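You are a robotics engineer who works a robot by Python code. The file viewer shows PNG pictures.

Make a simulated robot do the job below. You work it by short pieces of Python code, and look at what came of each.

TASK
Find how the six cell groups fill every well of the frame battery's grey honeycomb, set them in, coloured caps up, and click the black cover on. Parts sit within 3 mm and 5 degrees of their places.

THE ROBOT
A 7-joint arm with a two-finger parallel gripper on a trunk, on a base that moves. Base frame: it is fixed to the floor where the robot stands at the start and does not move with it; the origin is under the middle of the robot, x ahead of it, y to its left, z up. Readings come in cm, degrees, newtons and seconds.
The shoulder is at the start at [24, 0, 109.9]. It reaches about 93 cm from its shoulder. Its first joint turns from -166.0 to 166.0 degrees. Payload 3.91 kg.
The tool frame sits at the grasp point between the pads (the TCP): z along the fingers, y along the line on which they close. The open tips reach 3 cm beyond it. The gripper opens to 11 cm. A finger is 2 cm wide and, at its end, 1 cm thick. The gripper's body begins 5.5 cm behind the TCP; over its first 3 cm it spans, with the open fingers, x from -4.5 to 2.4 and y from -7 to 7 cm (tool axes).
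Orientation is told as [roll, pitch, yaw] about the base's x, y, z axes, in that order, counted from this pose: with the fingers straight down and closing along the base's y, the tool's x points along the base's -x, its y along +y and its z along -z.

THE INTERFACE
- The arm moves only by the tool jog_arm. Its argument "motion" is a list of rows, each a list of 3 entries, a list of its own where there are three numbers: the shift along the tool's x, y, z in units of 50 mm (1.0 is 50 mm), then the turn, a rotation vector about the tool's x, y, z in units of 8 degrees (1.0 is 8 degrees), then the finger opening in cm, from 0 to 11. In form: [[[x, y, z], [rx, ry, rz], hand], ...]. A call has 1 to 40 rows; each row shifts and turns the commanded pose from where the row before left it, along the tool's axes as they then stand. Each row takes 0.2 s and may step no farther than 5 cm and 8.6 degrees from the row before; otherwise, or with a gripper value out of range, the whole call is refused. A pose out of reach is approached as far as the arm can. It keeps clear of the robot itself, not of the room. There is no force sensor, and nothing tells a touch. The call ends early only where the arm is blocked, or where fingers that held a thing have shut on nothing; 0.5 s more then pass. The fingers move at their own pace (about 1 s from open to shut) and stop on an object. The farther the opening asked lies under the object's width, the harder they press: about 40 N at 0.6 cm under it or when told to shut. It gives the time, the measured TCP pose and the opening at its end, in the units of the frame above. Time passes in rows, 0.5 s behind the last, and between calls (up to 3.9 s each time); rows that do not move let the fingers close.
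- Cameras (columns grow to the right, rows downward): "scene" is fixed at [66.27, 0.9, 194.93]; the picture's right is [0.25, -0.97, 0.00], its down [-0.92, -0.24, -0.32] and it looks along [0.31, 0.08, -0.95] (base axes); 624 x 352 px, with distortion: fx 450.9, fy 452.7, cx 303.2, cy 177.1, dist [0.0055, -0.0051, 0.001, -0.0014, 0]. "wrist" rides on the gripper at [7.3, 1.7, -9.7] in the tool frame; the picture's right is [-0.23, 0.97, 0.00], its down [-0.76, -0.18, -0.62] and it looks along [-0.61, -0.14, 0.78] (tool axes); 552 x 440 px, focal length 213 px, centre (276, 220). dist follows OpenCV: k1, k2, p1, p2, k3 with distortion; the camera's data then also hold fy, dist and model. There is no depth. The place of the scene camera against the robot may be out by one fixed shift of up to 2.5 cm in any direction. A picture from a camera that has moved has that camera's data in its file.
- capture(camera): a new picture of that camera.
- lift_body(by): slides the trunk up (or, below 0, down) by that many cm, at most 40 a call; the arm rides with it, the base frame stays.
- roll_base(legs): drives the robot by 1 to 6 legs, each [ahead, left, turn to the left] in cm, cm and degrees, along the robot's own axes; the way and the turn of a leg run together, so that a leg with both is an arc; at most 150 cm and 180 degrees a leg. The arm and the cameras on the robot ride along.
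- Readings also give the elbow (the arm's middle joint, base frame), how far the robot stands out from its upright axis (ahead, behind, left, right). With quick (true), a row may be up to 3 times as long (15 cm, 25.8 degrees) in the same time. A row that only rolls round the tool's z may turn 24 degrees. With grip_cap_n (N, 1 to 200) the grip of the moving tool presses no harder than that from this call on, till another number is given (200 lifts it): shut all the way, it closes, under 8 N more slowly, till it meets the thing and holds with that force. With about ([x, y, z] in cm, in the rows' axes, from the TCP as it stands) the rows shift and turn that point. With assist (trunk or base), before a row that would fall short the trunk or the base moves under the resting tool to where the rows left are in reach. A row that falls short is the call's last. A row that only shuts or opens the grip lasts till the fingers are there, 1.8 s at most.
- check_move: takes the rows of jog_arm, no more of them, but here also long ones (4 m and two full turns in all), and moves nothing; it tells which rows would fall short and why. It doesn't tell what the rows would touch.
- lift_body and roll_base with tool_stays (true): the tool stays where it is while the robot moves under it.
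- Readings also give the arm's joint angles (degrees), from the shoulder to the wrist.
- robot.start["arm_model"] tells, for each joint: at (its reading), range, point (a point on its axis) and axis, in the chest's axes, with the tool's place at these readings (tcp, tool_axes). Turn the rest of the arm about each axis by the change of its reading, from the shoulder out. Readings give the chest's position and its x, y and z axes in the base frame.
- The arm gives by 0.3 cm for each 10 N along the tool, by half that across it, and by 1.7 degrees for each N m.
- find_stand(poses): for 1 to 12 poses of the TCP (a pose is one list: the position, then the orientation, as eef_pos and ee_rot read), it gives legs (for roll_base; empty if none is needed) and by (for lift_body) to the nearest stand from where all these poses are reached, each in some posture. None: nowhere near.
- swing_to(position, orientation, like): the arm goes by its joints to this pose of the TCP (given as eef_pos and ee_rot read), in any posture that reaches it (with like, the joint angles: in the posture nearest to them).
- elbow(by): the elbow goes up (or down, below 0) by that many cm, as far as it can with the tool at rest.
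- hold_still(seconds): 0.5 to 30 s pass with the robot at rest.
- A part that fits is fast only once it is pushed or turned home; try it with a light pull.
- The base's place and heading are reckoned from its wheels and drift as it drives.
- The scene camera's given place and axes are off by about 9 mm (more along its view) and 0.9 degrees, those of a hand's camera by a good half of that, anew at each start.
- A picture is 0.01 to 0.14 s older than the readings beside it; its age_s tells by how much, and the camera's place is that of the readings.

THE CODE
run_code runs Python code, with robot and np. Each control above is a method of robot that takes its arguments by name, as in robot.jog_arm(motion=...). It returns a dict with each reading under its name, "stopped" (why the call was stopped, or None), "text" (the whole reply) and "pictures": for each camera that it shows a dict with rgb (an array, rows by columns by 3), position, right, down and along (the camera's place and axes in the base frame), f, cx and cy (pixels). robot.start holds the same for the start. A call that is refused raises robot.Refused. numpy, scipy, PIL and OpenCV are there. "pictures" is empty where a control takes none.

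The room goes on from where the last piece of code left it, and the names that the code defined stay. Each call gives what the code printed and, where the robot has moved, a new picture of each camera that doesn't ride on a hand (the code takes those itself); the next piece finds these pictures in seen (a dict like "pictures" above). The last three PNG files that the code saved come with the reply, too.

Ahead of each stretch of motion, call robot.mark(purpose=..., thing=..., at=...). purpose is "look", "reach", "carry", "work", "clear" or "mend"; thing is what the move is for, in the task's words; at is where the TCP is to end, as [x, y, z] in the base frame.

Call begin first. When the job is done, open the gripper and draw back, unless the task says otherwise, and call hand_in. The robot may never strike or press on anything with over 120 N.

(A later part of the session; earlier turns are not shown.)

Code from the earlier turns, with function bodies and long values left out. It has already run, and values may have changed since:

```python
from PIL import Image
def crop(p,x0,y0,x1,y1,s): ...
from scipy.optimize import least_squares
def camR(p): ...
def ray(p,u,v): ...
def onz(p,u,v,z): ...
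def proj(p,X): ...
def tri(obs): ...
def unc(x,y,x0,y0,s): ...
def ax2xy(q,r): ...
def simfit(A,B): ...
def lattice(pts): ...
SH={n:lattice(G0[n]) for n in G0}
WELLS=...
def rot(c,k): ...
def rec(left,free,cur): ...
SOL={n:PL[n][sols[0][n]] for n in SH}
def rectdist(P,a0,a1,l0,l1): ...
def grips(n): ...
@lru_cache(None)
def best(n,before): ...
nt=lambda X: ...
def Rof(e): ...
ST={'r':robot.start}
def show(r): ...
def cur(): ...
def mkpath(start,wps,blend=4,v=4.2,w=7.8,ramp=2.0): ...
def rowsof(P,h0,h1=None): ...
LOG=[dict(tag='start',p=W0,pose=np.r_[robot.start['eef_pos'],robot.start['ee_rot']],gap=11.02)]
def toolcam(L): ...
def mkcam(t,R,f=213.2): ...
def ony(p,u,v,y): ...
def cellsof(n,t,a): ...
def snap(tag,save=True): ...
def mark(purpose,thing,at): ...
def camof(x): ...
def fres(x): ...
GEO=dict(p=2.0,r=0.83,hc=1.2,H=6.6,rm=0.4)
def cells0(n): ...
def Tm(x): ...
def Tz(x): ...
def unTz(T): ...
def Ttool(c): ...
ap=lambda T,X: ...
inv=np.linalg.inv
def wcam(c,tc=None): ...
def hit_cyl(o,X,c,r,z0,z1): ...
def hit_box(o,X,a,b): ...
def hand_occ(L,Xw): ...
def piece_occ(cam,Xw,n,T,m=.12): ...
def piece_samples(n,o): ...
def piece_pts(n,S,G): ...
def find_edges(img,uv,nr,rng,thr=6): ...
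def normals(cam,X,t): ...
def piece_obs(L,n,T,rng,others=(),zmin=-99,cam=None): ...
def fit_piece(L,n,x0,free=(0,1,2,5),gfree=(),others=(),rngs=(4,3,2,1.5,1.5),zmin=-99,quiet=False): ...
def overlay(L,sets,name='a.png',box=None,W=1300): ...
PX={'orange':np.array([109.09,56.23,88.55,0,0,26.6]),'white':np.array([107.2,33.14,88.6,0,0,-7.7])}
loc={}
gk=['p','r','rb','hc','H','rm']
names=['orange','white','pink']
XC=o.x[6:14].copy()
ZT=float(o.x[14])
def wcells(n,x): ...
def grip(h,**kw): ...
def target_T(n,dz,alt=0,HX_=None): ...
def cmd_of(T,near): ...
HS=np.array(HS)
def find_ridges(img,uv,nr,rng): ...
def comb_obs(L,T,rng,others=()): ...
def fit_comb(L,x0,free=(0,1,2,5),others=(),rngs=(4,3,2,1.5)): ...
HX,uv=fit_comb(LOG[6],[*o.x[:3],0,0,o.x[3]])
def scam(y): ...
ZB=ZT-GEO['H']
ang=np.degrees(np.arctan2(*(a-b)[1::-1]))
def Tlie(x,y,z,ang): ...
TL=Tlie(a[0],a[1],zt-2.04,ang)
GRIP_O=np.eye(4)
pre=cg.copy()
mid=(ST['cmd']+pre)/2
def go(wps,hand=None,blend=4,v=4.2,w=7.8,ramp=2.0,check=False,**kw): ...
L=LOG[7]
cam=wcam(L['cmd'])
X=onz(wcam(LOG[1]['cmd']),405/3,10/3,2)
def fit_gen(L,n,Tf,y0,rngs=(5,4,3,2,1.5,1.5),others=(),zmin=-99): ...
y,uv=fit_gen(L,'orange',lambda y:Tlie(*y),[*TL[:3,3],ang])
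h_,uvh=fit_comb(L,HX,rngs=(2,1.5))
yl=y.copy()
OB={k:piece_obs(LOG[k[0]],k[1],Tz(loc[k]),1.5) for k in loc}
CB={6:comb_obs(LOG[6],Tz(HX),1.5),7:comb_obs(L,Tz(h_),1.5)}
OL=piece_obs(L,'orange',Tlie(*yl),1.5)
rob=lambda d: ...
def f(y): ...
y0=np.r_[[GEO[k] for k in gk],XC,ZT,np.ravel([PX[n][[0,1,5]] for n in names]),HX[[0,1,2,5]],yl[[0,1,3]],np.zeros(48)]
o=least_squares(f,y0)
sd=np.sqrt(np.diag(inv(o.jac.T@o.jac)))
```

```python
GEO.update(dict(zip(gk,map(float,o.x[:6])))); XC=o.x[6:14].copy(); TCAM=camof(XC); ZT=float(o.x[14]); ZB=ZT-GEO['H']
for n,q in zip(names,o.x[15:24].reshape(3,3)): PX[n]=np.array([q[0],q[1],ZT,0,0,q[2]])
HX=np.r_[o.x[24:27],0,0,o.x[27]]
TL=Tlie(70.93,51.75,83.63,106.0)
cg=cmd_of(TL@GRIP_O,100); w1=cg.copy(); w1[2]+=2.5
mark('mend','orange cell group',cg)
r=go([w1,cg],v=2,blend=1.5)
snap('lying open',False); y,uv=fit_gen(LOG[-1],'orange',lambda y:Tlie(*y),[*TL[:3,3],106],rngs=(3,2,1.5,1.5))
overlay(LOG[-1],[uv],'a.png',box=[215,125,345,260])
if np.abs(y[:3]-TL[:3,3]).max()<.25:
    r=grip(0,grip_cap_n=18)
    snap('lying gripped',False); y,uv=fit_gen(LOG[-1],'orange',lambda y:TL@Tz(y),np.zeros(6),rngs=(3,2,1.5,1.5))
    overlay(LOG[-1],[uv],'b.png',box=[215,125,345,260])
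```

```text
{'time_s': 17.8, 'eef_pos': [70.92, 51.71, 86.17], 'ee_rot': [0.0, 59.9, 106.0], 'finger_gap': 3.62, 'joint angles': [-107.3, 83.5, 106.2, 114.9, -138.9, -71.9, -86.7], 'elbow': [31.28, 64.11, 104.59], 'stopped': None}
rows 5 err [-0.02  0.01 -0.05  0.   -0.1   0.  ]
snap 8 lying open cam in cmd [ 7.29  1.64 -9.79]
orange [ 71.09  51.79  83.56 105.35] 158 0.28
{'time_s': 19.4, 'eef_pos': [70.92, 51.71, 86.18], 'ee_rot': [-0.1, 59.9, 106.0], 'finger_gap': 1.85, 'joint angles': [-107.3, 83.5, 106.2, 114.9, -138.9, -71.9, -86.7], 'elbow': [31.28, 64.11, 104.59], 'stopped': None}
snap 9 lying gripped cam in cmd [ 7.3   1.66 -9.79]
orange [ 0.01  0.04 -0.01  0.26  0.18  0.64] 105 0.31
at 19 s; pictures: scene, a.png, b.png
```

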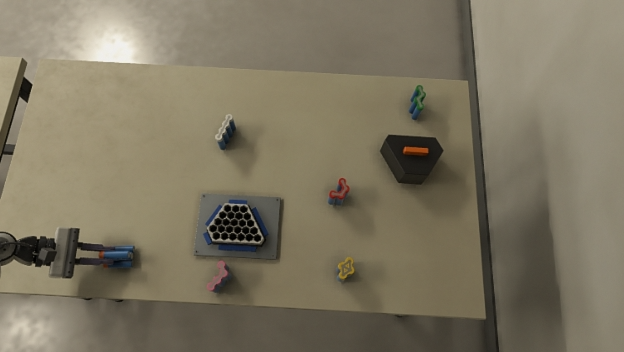

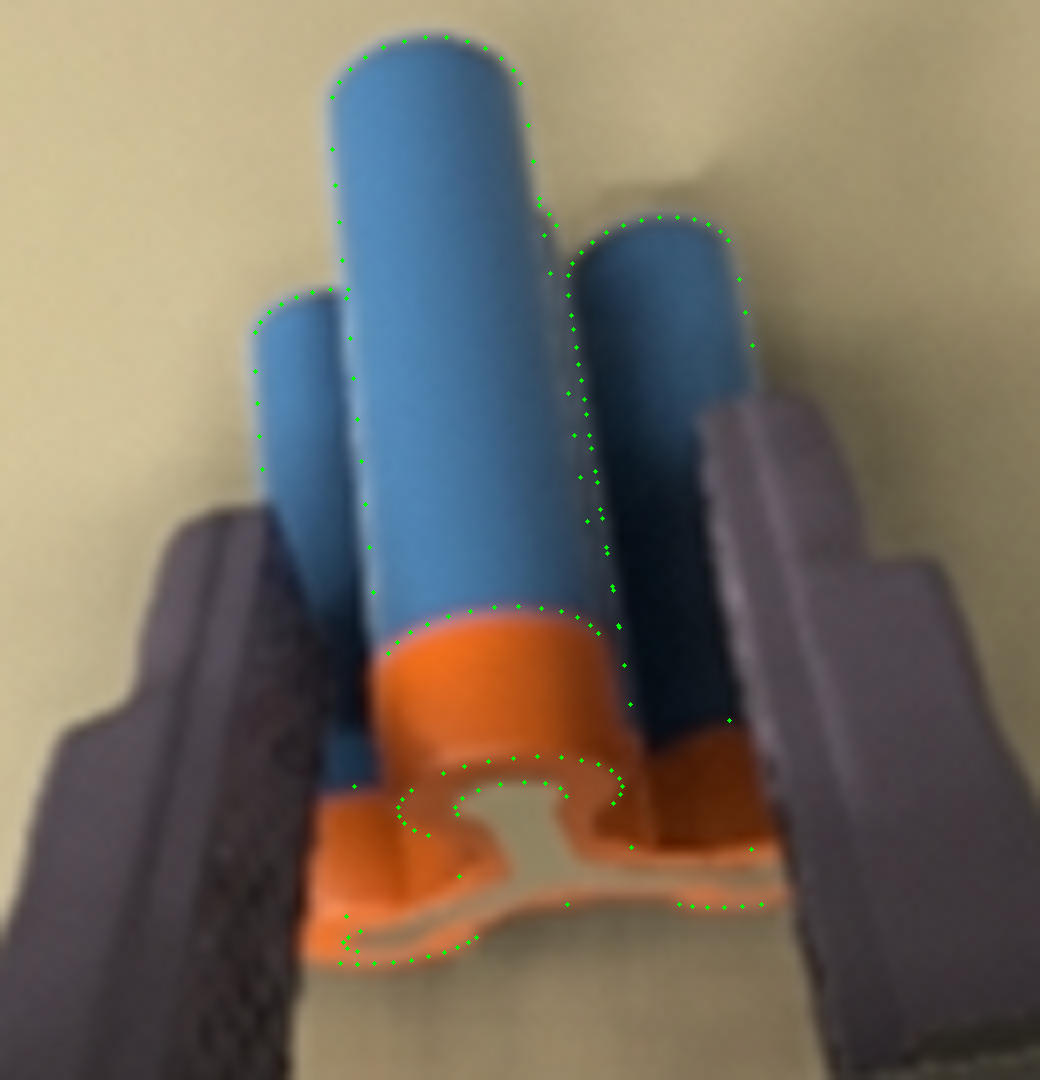

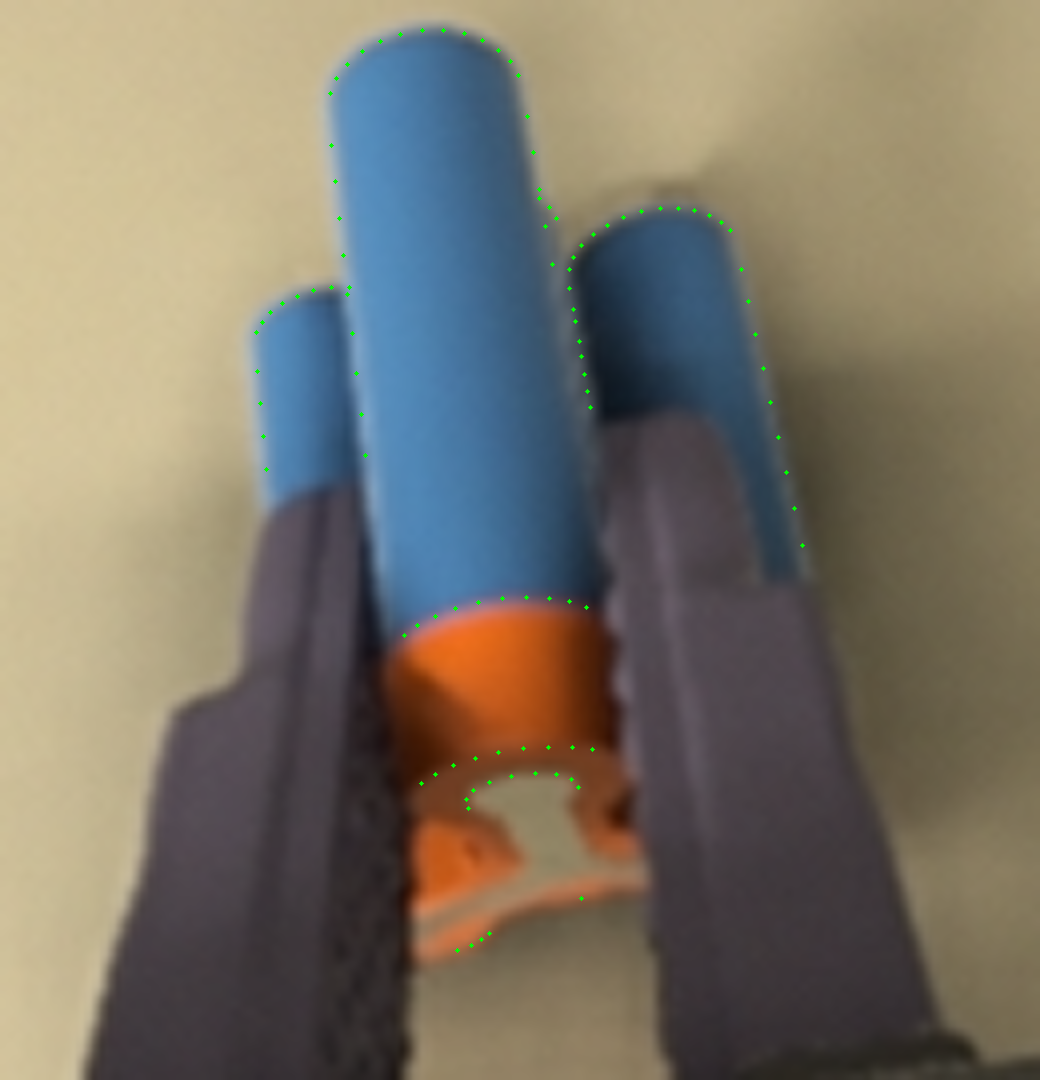

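```python
INH=inv(Ttool(ST['cmd']))@TL@Tz(y)
def inhand(L,n,INH,others=(),zmin=-99,rngs=(4,3,2,1.5,1.5)):
    T0=Ttool(L['cmd'])@INH; y,uv=fit_gen(L,n,lambda y:T0@Tz(y),np.zeros(6),rngs=rngs,others=others,zmin=zmin); return INH@Tz(y),uv
c=ST['cmd'].copy(); c[2]+=2
mark('mend','orange cell group',c)
r=go([c],v=1.5)
snap('lifted',False); I1,uv=inhand(LOG[-1],'orange',INH)
show(robot.hold_still(seconds=1.0))
snap('lifted2',False); I2,uv2=inhand(LOG[-1],'orange',INH)
overlay(LOG[-1],[uv,uv2],'b.png',box=[215,125,345,260])
```

```text
{'time_s': 20.4, 'eef_pos': [71.01, 51.77, 88.27], 'ee_rot': [-0.1, 59.9, 105.9], 'finger_gap': 1.85, 'joint angles': [-107.6, 84.6, 104.0, 115.9, -140.4, -72.6, -88.2], 'elbow': [30.68, 64.41, 105.18], 'stopped': None}
rows 3 err [ 0.07  0.07  0.05 -0.1  -0.1  -0.1 ]
snap 10 lifted cam in cmd [ 7.21  1.57 -9.82]
orange [-0.02  0.02 -0.01 -0.01 -0.08 -0.19] 104 0.27
{'time_s': 21.4, 'eef_pos': [71.01, 51.78, 88.24], 'ee_rot': [-0.1, 60.2, 105.8], 'finger_gap': 1.85, 'joint angles': [-107.6, 84.5, 104.0, 115.9, -140.4, -72.7, -88.1], 'elbow': [30.68, 64.41, 105.18], 'stopped': None}
snap 11 lifted2 cam in cmd [ 7.18  1.57 -9.81]
orange [-0.02  0.01 -0.01  0.02 -0.06 -0.24] 103 0.27
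at 21 s; pictures: scene, b.png
```

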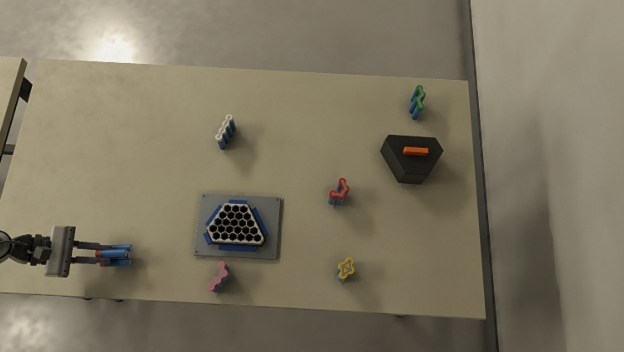

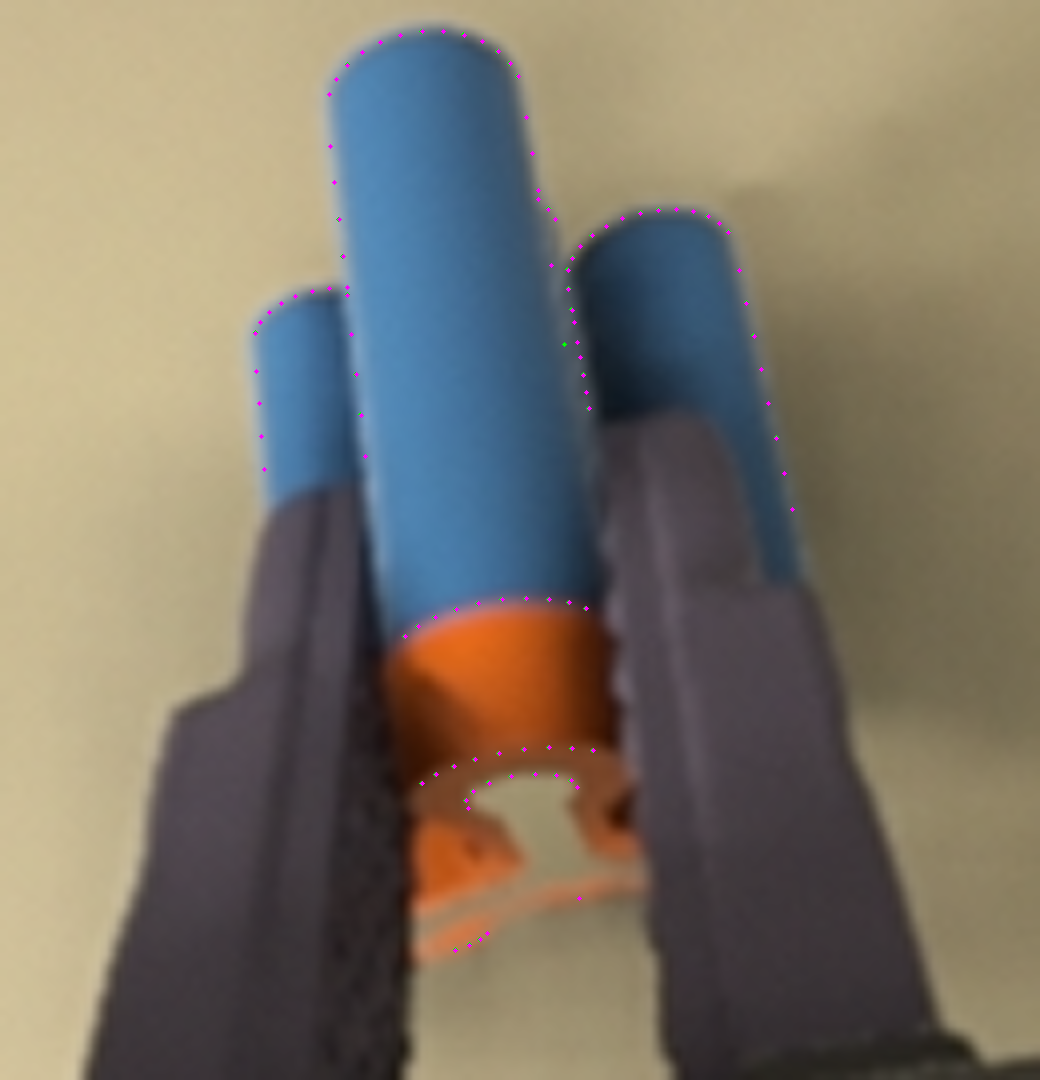

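```python
INH=I2
ci=cmd_of(target_T('orange',1.5,2)@inv(INH),40); print(ci)
up=ST['cmd'].copy(); up[:3]+=[3,-3,8.5]; up[4]-=15; up[5]-=8
c2=ci.copy(); c2[2]+=2.5
def piece_cloud(n):
    C=cells0(n); return np.array([[c[0]+.92*np.cos(a),c[1]+.92*np.sin(a),z] for c in C for a in np.arange(0,6.28,.785) for z in (0,-GEO['H'])])
HAND=np.array([[x,y,z] for x in(-4.5,2.4) for y in(-7,0,7) for z in(-5.5,-12)]+[[x,y,z] for x in(5.5,10) for y in(-.5,4) for z in(-7.5,-12)])
def clearance(wps,n,INH,standing,blend=4,comb_top=None):
    P=mkpath(ST['cmd'],wps,blend,1,2); out={}
    for c in P:
        X=ap(Ttool(c),np.vstack([HAND,ap(INH,piece_cloud(n)) if n else [[x,y,3] for x in(-1,1) for y in(-3.5,3.5)]]))
        out['table']=min(out.get('table',99),X[:,2].min()-ZB)
        for m in standing:
            W_=wcells(m,PX[m]); d=np.linalg.norm(X[:,None,:2]-W_[None,:,:2],axis=2).min(1)-.92
            out[m]=min(out.get(m,99),np.hypot(np.maximum(d,0),np.maximum(X[:,2]-ZT,0)).min())
        W_=ap(Tz(HX),[[*(GEO['p']*ax2xy(*k)),0] for k in WELLS]); d=np.linalg.norm(X[:,None,:2]-W_[None,:,:2],axis=2).min(1)-1.6
        out['comb']=min(out.get('comb',99),np.hypot(np.maximum(d,0),np.maximum(X[:,2]-HX[2],0)).min())
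    print({k:round(float(v),1) for k,v in out.items()}); return out
cl=clearance([up,c2,ci],'orange',INH,['pink','white'],blend=[6,4])
assert cl['pink']>2 and cl['table']>1
mark('carry','orange cell group',ci)
r=go([up,c2,ci],blend=[6,4],v=3.2,w=6.5,ramp=3)
snap('orange over wells')
L=LOG[-1]; I1,uv=inhand(L,'orange',INH); h_,uvh=fit_comb(L,HX,range(6),others=[('orange',Ttool(L['cmd'])@I1)])
overlay(L,[uv,uvh])
```

```text
[ 85.17  21.55  93.89   0.33 -29.88  41.58]
{'table': 2.0, 'pink': 5.6, 'white': 19.2, 'comb': 1.5}
{'time_s': 26.0, 'eef_pos': [85.13, 21.64, 93.85], 'ee_rot': [0.2, -29.8, 41.8], 'finger_gap': 1.85, 'joint angles': [-26.1, 108.5, 95.5, 130.9, -79.4, -94.9, -134.8], 'elbow': [74.69, 49.53, 121.11], 'stopped': None}
rows 21 err [-0.04  0.09 -0.04 -0.13  0.08  0.22]
snap 12 orange over wells cam in cmd [ 7.32  1.89 -9.68]
orange [-0.08  0.01 -0.22 -0.42 -4.28  0.63] 108 0.48
comb [ 82.93  26.5   85.65   0.07   0.03 -78.23] n 101 mad 0.03
at 26 s; pictures: scene, w12.png, a.png
```

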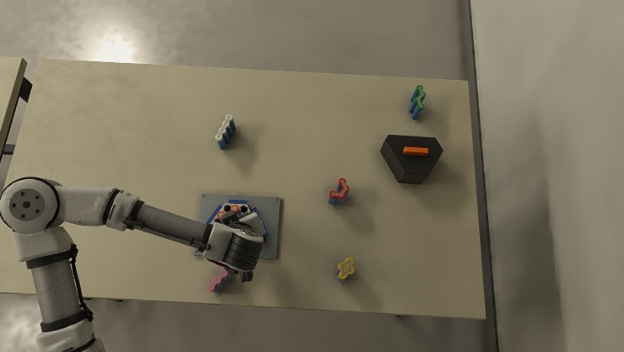

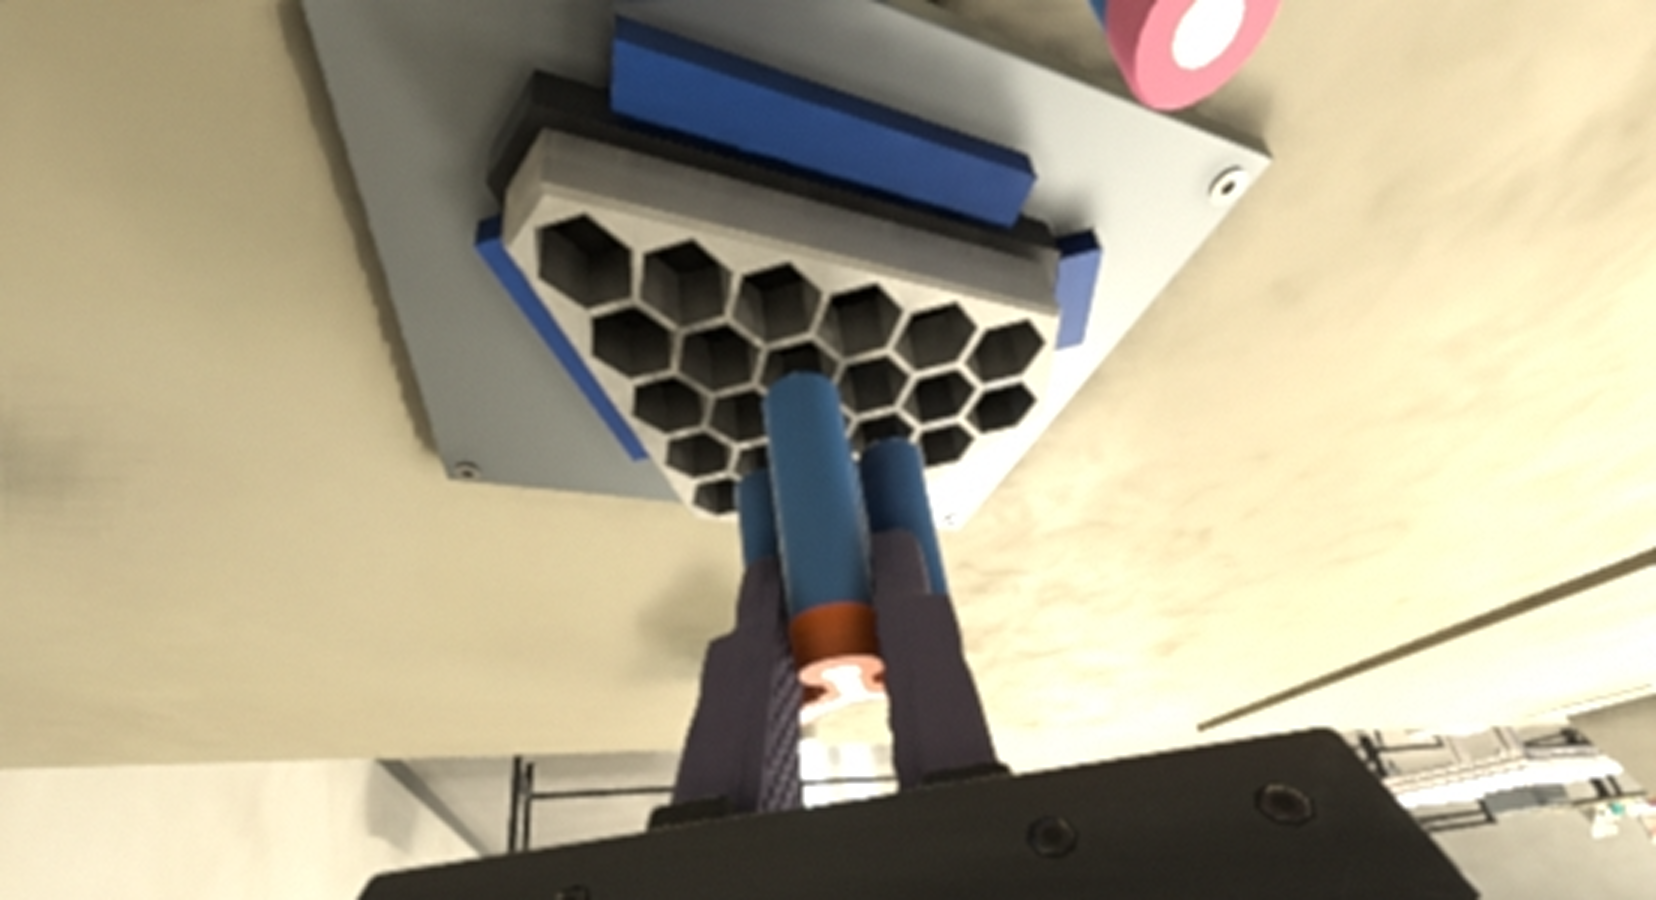

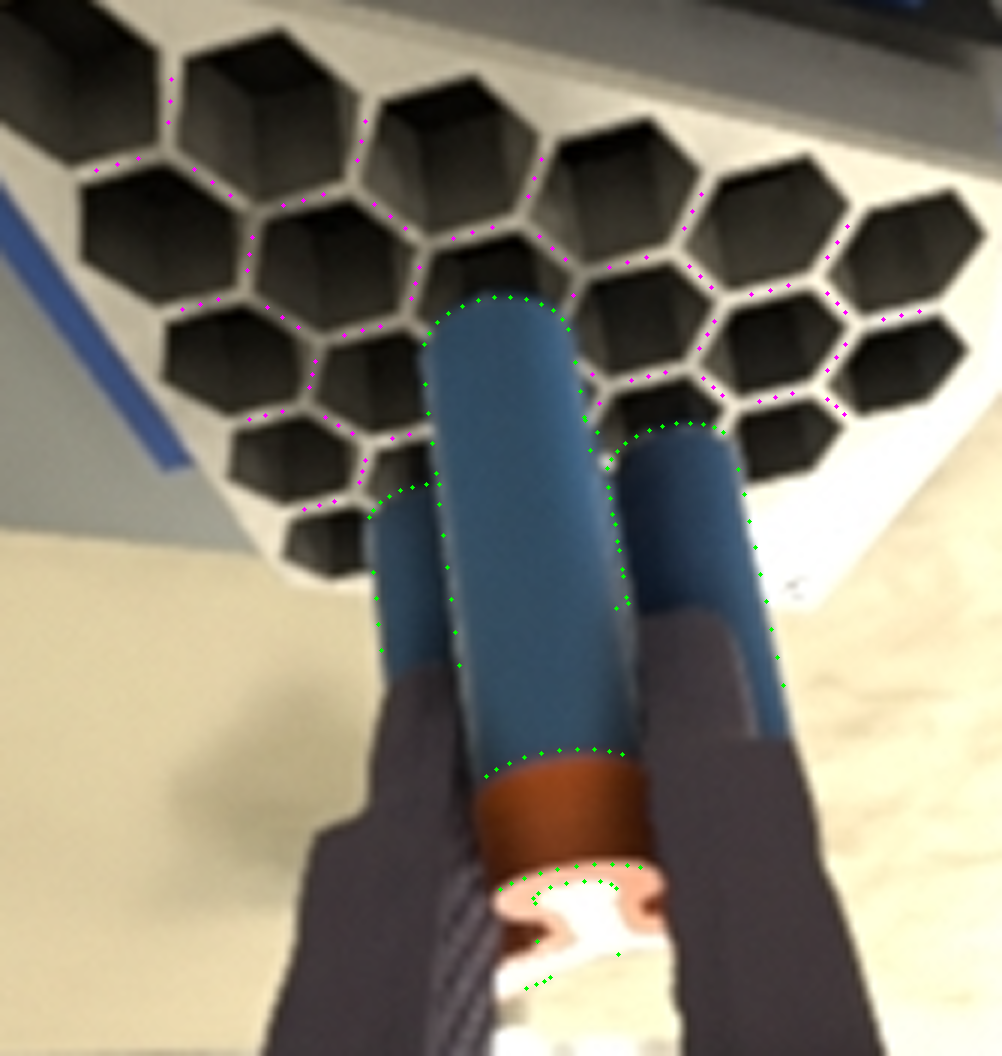

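```python
GEO.update(r1=.91,zm=.03,r2=.9)
def piece_pts(n,S,G):
    C=np.array([G['p']*ax2xy(*k) for k in SH[n]])[S[:,0].astype(int)]; a=S[:,1]; k=S[:,2]
    r=np.select([k==0,k==1,k==2,k==3],[G['r'],G['r1'],G['r2'],G['rb']],G['rm']); z=np.select([k==1,k==2,k==3,k==4],[-G['hc'],-G['H'],-G['H']*S[:,3],G['zm']],0)
    X=np.c_[C+r[:,None]*np.c_[np.cos(a),np.sin(a)],z]
    t=np.where((k==3)[:,None],[0,0,1.],np.c_[-np.sin(a),np.cos(a),0*a]); return X,t
GEO['p']=2.02
items=[(i,n,Tz(loc[i,n])) for i,n in loc if i>1]+[(5,'orange',Tz([109.08,56.23,88.56,0,0,27.78])),(7,'orange',Tlie(*yl)),(8,'orange',Tlie(71.09,51.79,83.56,105.35))]
gk2=['r','r1','r2','rb','hc','H','rm','zm']
for it in range(2):
    O=[piece_obs(LOG[i],n,T,1.5) for i,n,T in items]; cams=[wcam(LOG[i]['cmd']) for i,n,T in items]
    def f(y):
        G={**GEO,**dict(zip(gk2,y[:8]))}; d=y[8:].reshape(-1,6); R=[]
        for (i,n,T),(S,e,nr),c,dd in zip(items,O,cams,d):
            T2=T@Tz(dd); R.append(rob(((proj(c,ap(T2,piece_pts(n,S,G)[0]))-e)*nr).sum(1))/.6)
            ax=T2[:3,2] if abs(T2[2,2])>.5 else T2[:3,0]; R.append(np.degrees(ax[:2])/.15)
            R.append([(T2[2,3]-(88.55 if abs(T2[2,2])>.5 else 88.55-G['H']+1.93))/.1])
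        return np.concatenate(R)
    o=least_squares(f,np.r_[[GEO[k] for k in gk2],np.zeros(6*len(items))]); GEO.update(dict(zip(gk2,map(float,o.x[:8]))))
    items=[(i,n,T@Tz(d)) for (i,n,T),d in zip(items,o.x[8:].reshape(-1,6))]
print({k:round(v,3) for k,v in GEO.items()},np.median(abs(o.fun))*.6)
for i,n,T in items: print(i,n,T[:3,3])
def rel(L,n,I,h,alt=0):
    "piece against its place, in the honeycomb's axes"
    Tp=inv(Tz(h))@Ttool(L['cmd'])@I; k,c=SOL[n][alt]
    B=ap(Tp,np.c_[cells0(n),[-GEO['H']]*4])-[[*(GEO['p']*ax2xy(*q)),0] for q in c]; e=unTz(Tp); e[5]=(e[5]-60*k+180)%360-180
    print('bottom off',B.mean(0).round(3).tolist(),'tilt,yaw',e[3:],'z',B[:,2]); return B,e
snap('again',False)
for L in LOG[-2:]:
    I1,uv=inhand(L,'orange',I1,rngs=(2,1.5,1.5)); h_,uvh=fit_comb(L,HX,range(6),others=[('orange',Ttool(L['cmd'])@I1)]); rel(L,'orange',I1,h_,2); print(unTz(inv(INH)@I1))
I0,_=inhand(LOG[11],'orange',INH)
Image.fromarray(np.hstack([crop(LOG[i]['p'],240,115,320,250,8) for i in (11,13)])).save('a.png')
Image.fromarray(crop(seen['scene'],200,185,275,255,14)).save('b.png')
```

```text
{'p': 2.02, 'r': 0.864, 'hc': 1.165, 'H': 6.825, 'rm': 0.429, 'rb': 0.898, 'r1': 0.922, 'zm': 0.041, 'r2': 0.907} 0.19452512687398238
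2 white [107.15  33.29  88.52]
3 white [107.26  33.18  88.57]
2 orange [109.06  56.29  88.48]
3 orange [109.11  56.24  88.49]
4 orange [108.97  56.37  88.49]
7 white [107.26  33.22  88.57]
7 pink [70.91 22.66 88.58]
5 orange [109.06  56.23  88.57]
7 orange [70.94 51.73 83.68]
8 orange [71.08 51.8  83.61]
snap 13 again cam in cmd [ 7.32  1.89 -9.68]
orange [ 0.04 -0.01  0.01  0.21  0.23 -0.05] 109 0.41
comb [ 82.93  26.49  85.67   0.07   0.03 -78.23] n 101 mad 0.03
bottom off [0.198, -0.429, 1.243] tilt,yaw [-3.58 -1.94  0.99] z [1.24 1.39 1.17 1.18]
[-0.04 -0.   -0.2  -0.21 -4.05  0.58]
orange [-0.03  0.   -0.01 -0.11 -0.14  0.05] 109 0.41
comb [ 82.93  26.49  85.67   0.06   0.02 -78.23] n 101 mad 0.03
bottom off [0.184, -0.426, 1.23] tilt,yaw [-3.77 -1.91  1.05] z [1.23 1.38 1.15 1.17]
[-0.07  0.   -0.22 -0.32 -4.19  0.63]
orange [ 0.04 -0.01  0.    0.07  0.21 -0.11] 104 0.24
at 26 s; pictures: a.png, b.png
```

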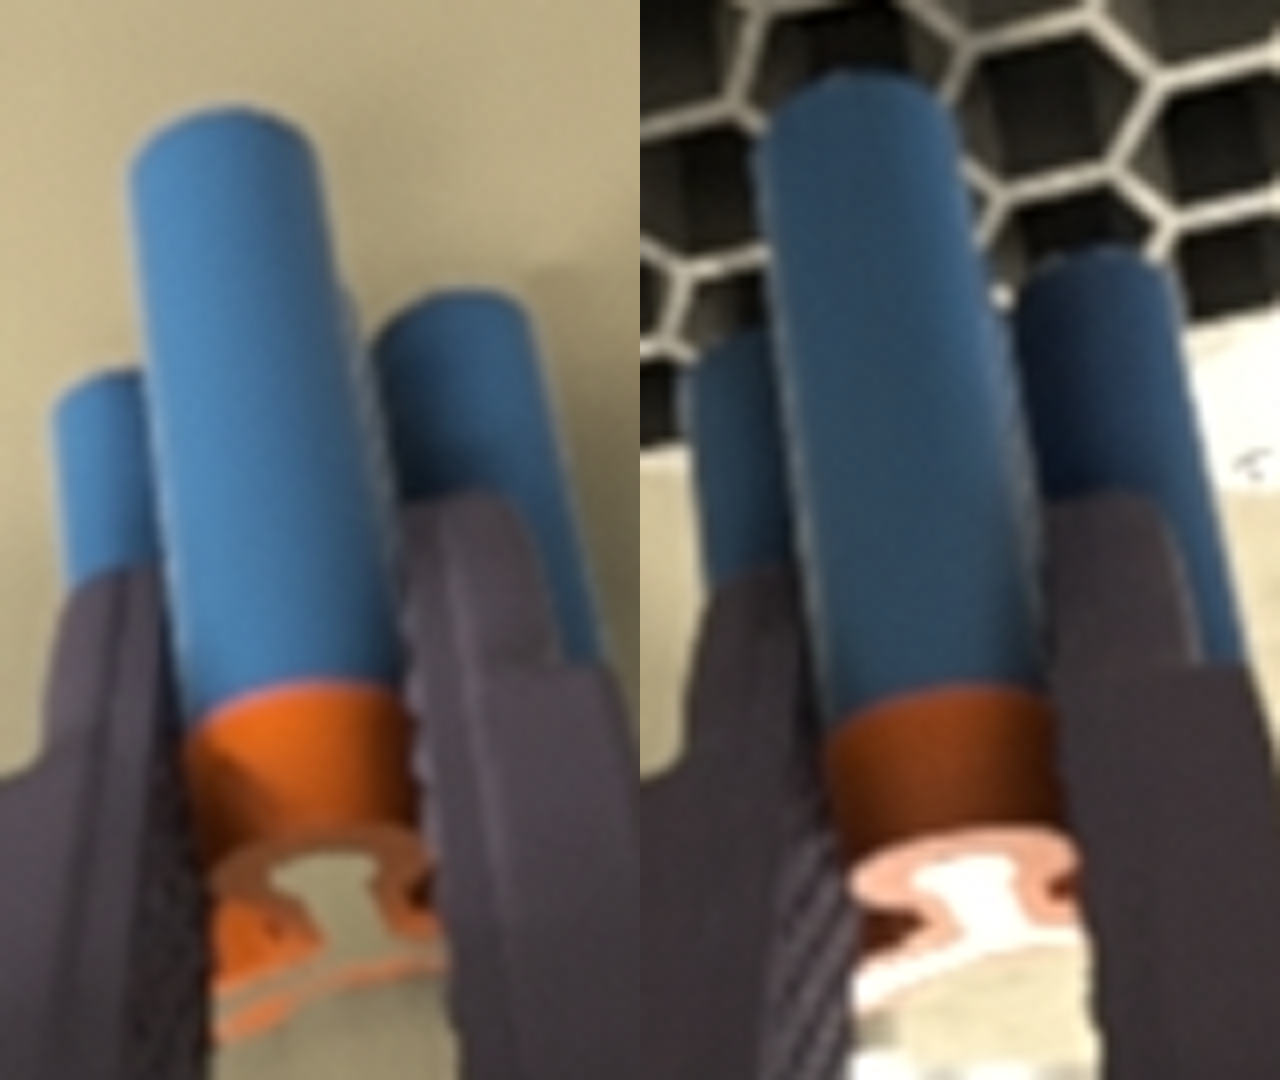

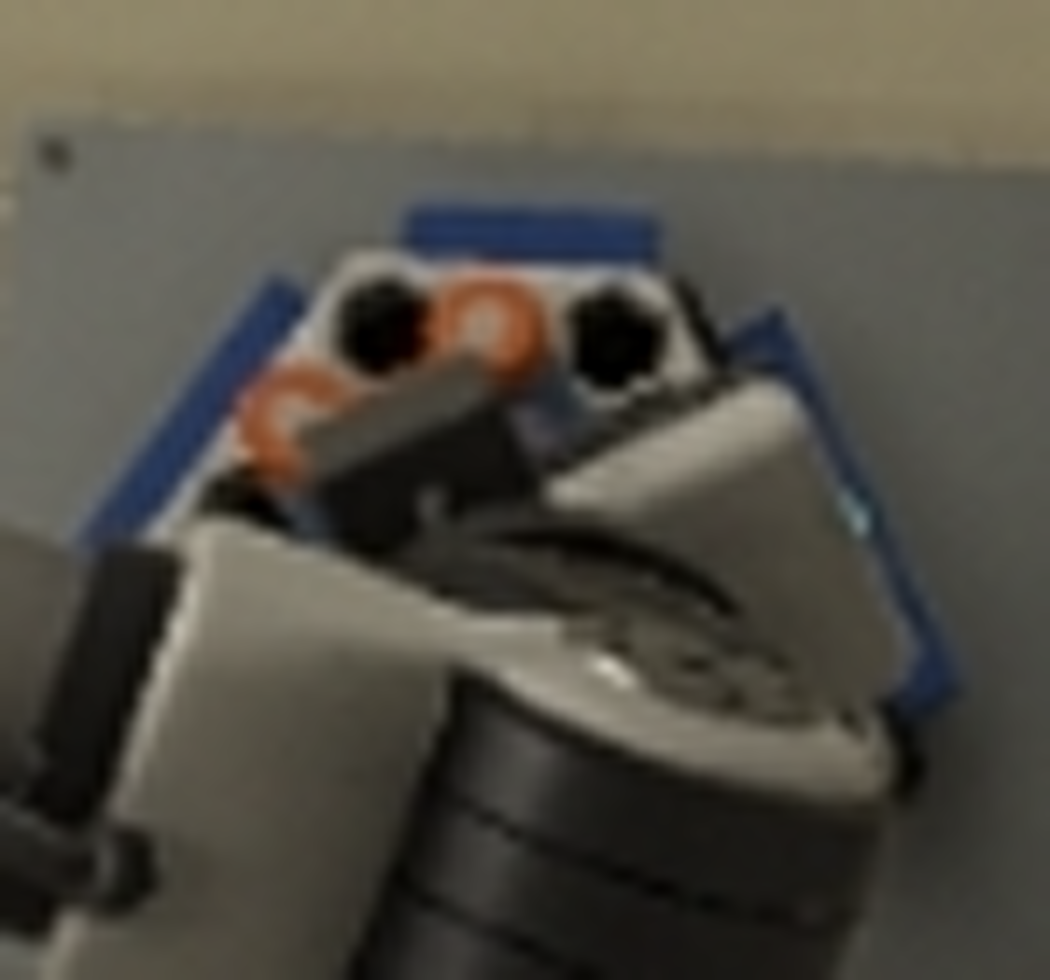

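```python
INH=I1; HX=np.r_[h_[:3],0,0,h_[5]]
c=cmd_of(target_T('orange',.4,2,h_)@inv(INH),40); print(c)
mark('carry','orange cell group',c)
r=go([c],v=1,w=2.5,grip_cap_n=35)
def measure(n,alt,others=(),zmin=-99,name='a.png',hfree=range(6),rngs=(3,2,1.5,1.5)):
    global INH,h_
    snap(n+' measure',False); L=LOG[-1]
    INH,uv=inhand(L,n,INH,others=others,zmin=zmin,rngs=rngs); h_,uvh=fit_comb(L,HX,hfree,others=list(others)+[(n,Ttool(L['cmd'])@INH)])
    overlay(L,[uv,uvh],name); return rel(L,n,INH,h_,alt)
B,e=measure('orange',2)
Image.fromarray(crop(LOG[-1]['p'],230,100,330,175,13)).save('b.png')
```

```text
[ 85.12  21.53  92.88   0.07 -34.09  40.73]
{'time_s': 27.0, 'eef_pos': [85.04, 21.71, 92.94], 'ee_rot': [0.0, -34.3, 40.7], 'finger_gap': 1.81, 'joint angles': [-23.8, 108.9, 98.7, 132.4, -75.0, -96.2, -137.6], 'elbow': [75.37, 48.44, 121.14], 'stopped': None}
rows 4 err [-0.08  0.18  0.06 -0.07 -0.21 -0.03]
snap 14 orange measure cam in cmd [ 7.21  1.9  -9.74]
orange [ 0.01  0.   -0.   -0.14 -0.19 -0.22] 100 0.37
comb [ 82.99  26.42  85.63  -0.08  -0.19 -78.24] n 92 mad 0.03
bottom off [-0.072, -0.08, 0.411] tilt,yaw [-0.41  0.21 -0.21] z [0.41 0.42 0.39 0.42]
at 27 s; pictures: scene, a.png, b.png
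```

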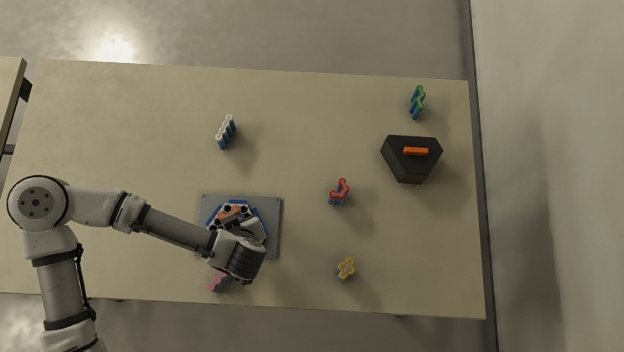

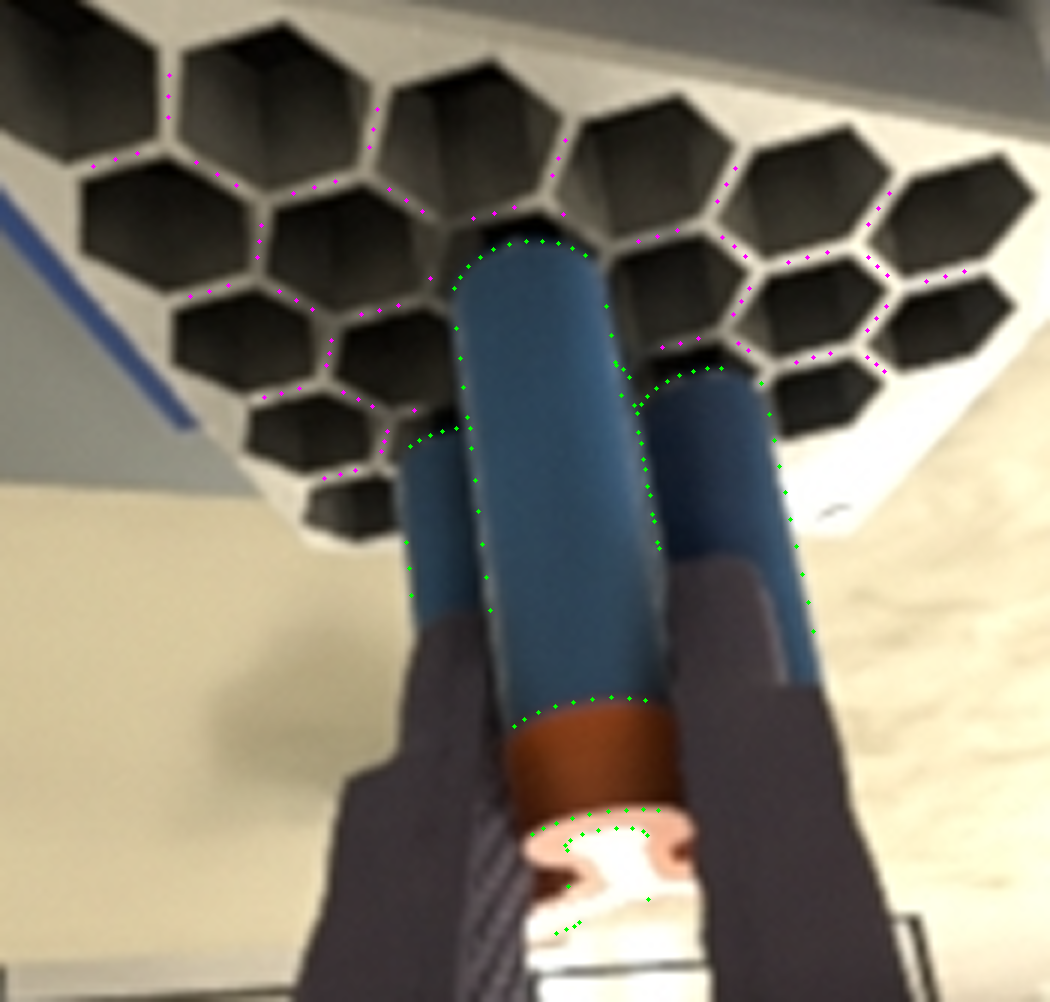

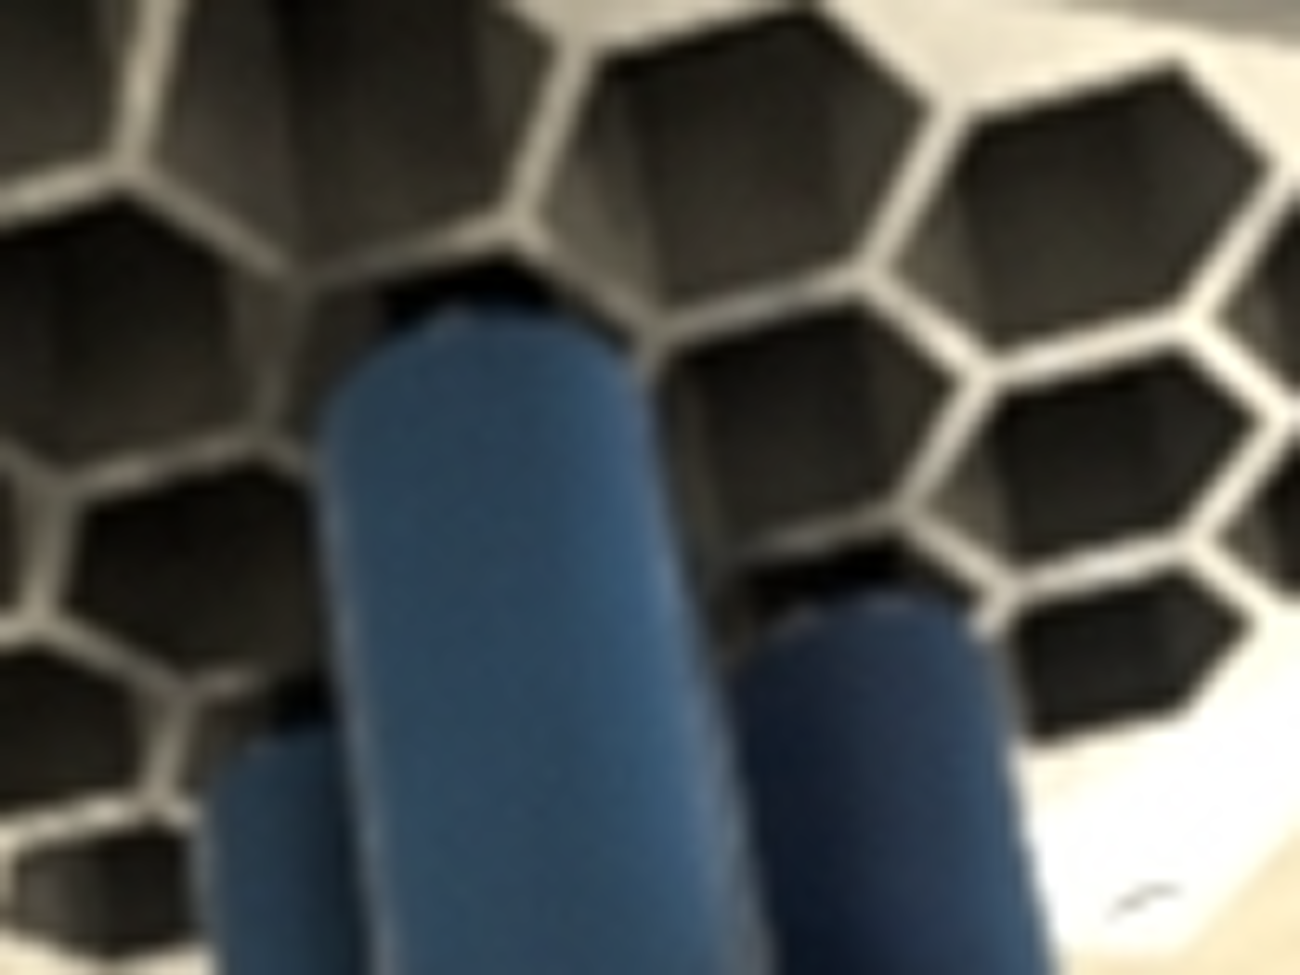

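```python
def place_cmd(n,dz,alt,keep_rot=True):
    "hand pose that puts the feet's middle over the wells at height dz"
    T=target_T(n,dz,alt,h_)
    if not keep_rot: return cmd_of(T@inv(INH),ST['cmd'][5])
    f_=np.r_[cells0(n).mean(0),-GEO['H']]; c=ST['cmd'].copy(); c[:3]+=ap(T,f_)[0]-ap(Ttool(c)@INH,f_)[0]; return c
c1,c2=place_cmd('orange',.2,2),place_cmd('orange',-.3,2)
mark('carry','orange cell group',c2)
r=go([c1,c2],v=.4,blend=.05,ramp=1)
B,e=measure('orange',2,zmin=HX[2]+.05)
Image.fromarray(crop(LOG[-1]['p'],230,100,330,175,13)).save('b.png')
```

```text
{'time_s': 28.0, 'eef_pos': [85.14, 21.54, 92.26], 'ee_rot': [0.1, -34.3, 40.7], 'finger_gap': 1.81, 'joint angles': [-23.3, 108.2, 99.8, 132.1, -74.0, -96.1, -137.9], 'elbow': [75.47, 48.28, 120.78], 'stopped': None}
rows 3 err [-0.08  0.06  0.09  0.03 -0.21 -0.03]
snap 15 orange measure cam in cmd [ 7.31  1.81 -9.52]
orange [-0.17 -0.   -0.09  0.51 -0.75  0.99] 67 0.26
comb [ 82.91  26.39  85.59  -0.45   0.16 -78.44] n 91 mad 0.05
bottom off [-0.02, 0.192, -0.346] tilt,yaw [-0.39 -0.31  0.99] z [-0.35 -0.33 -0.35 -0.36]
at 28 s; pictures: scene, a.png, b.png
```

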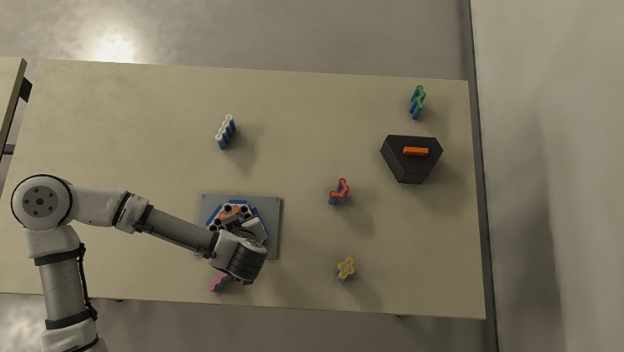

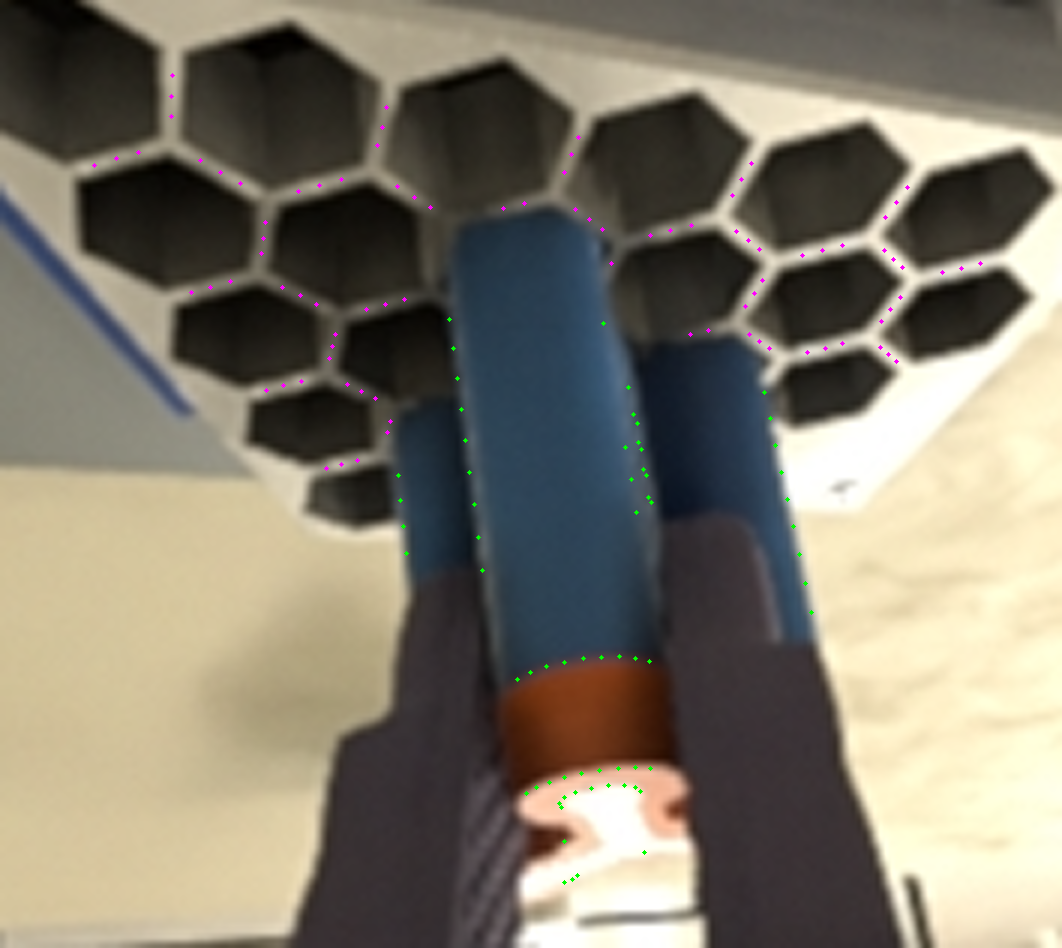

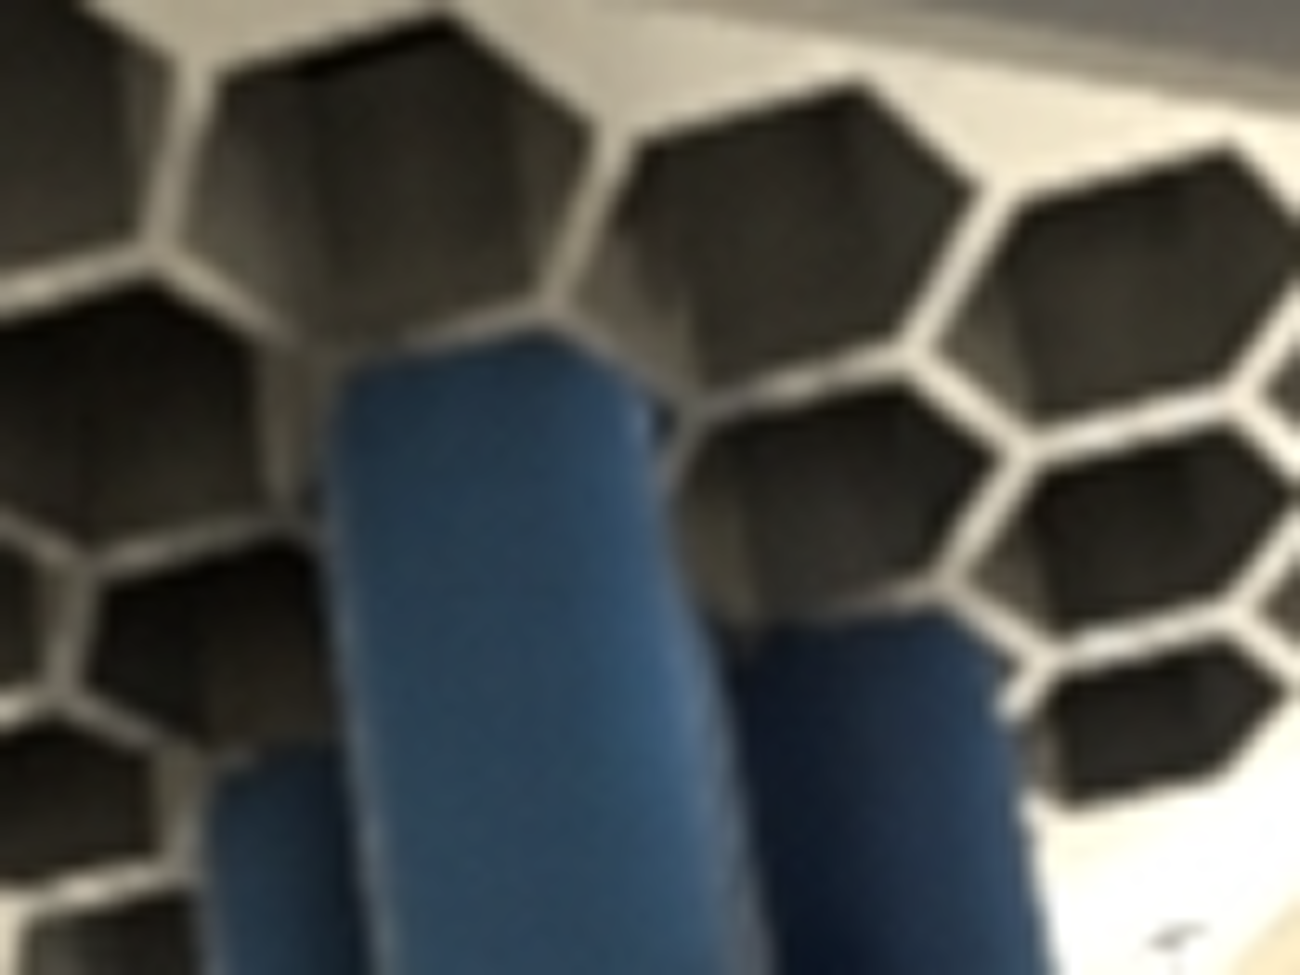

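```python
def hcam(i,h):
    c=wcam(LOG[i]['cmd']); Ti=inv(Tz(h)); return mkcam(ap(Ti,c['position'])[0],Ti[:3,:3]@camR(c))
HC={6:hcam(6,fit_comb(LOG[6],HX,range(6))[0]),7:hcam(7,fit_comb(LOG[7],HX,rngs=(2,1.5))[0]),12:hcam(12,[82.93,26.49,85.67,.07,.03,-78.23])}
def zat(c,uv,xy):
    o,d=ray(c,*uv); t=(np.array(xy)-o[:2])@d[:2]/(d[:2]@d[:2]); return o+t*d
X=onz(HC[7],*unc(468,450,155,0,8),0); print(X,zat(HC[7],unc(520,565,155,0,8),X[:2]))
print('screw',tri([(HC[7],*unc(840,632,155,0,8)),(HC[12],*unc(1228,186,0,0,3))]), tri([(HC[6],*unc(287,517,0,0,3)),(HC[12],*unc(467,471,0,0,3))]))
X=onz(HC[12],*unc(540,192,0,0,3),0); print(X,zat(HC[12],unc(545,128,0,0,3),X[:2]))
def bright(im,g=.55): return (255*(im/255.)**g).astype(np.uint8)
Image.fromarray(bright(crop(LOG[12]['p'],150,0,375,130,7))).save('a.png')
Image.fromarray(bright(crop(LOG[6]['p'],70,0,190,150,7))).save('b.png')
```

```text
comb [ 82.94  26.44  85.64  -0.    -0.1  -77.97] n 157 mad 0.05
comb [ 82.7   26.69  85.79   0.     0.   -77.53] n 156 mad 0.13
[-2.55  1.68  0.  ] [-2.55  1.66 -1.9 ]
screw (array([-4.95, -3.7 , -2.81]), [np.float64(0.01), np.float64(0.01)]) (array([14.09, 10.75, -2.89]), [np.float64(0.02), np.float64(0.02)])
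[10.86 -1.24  0.  ] [10.86 -1.24 -1.95]
at 28 s; pictures: a.png, b.png
```

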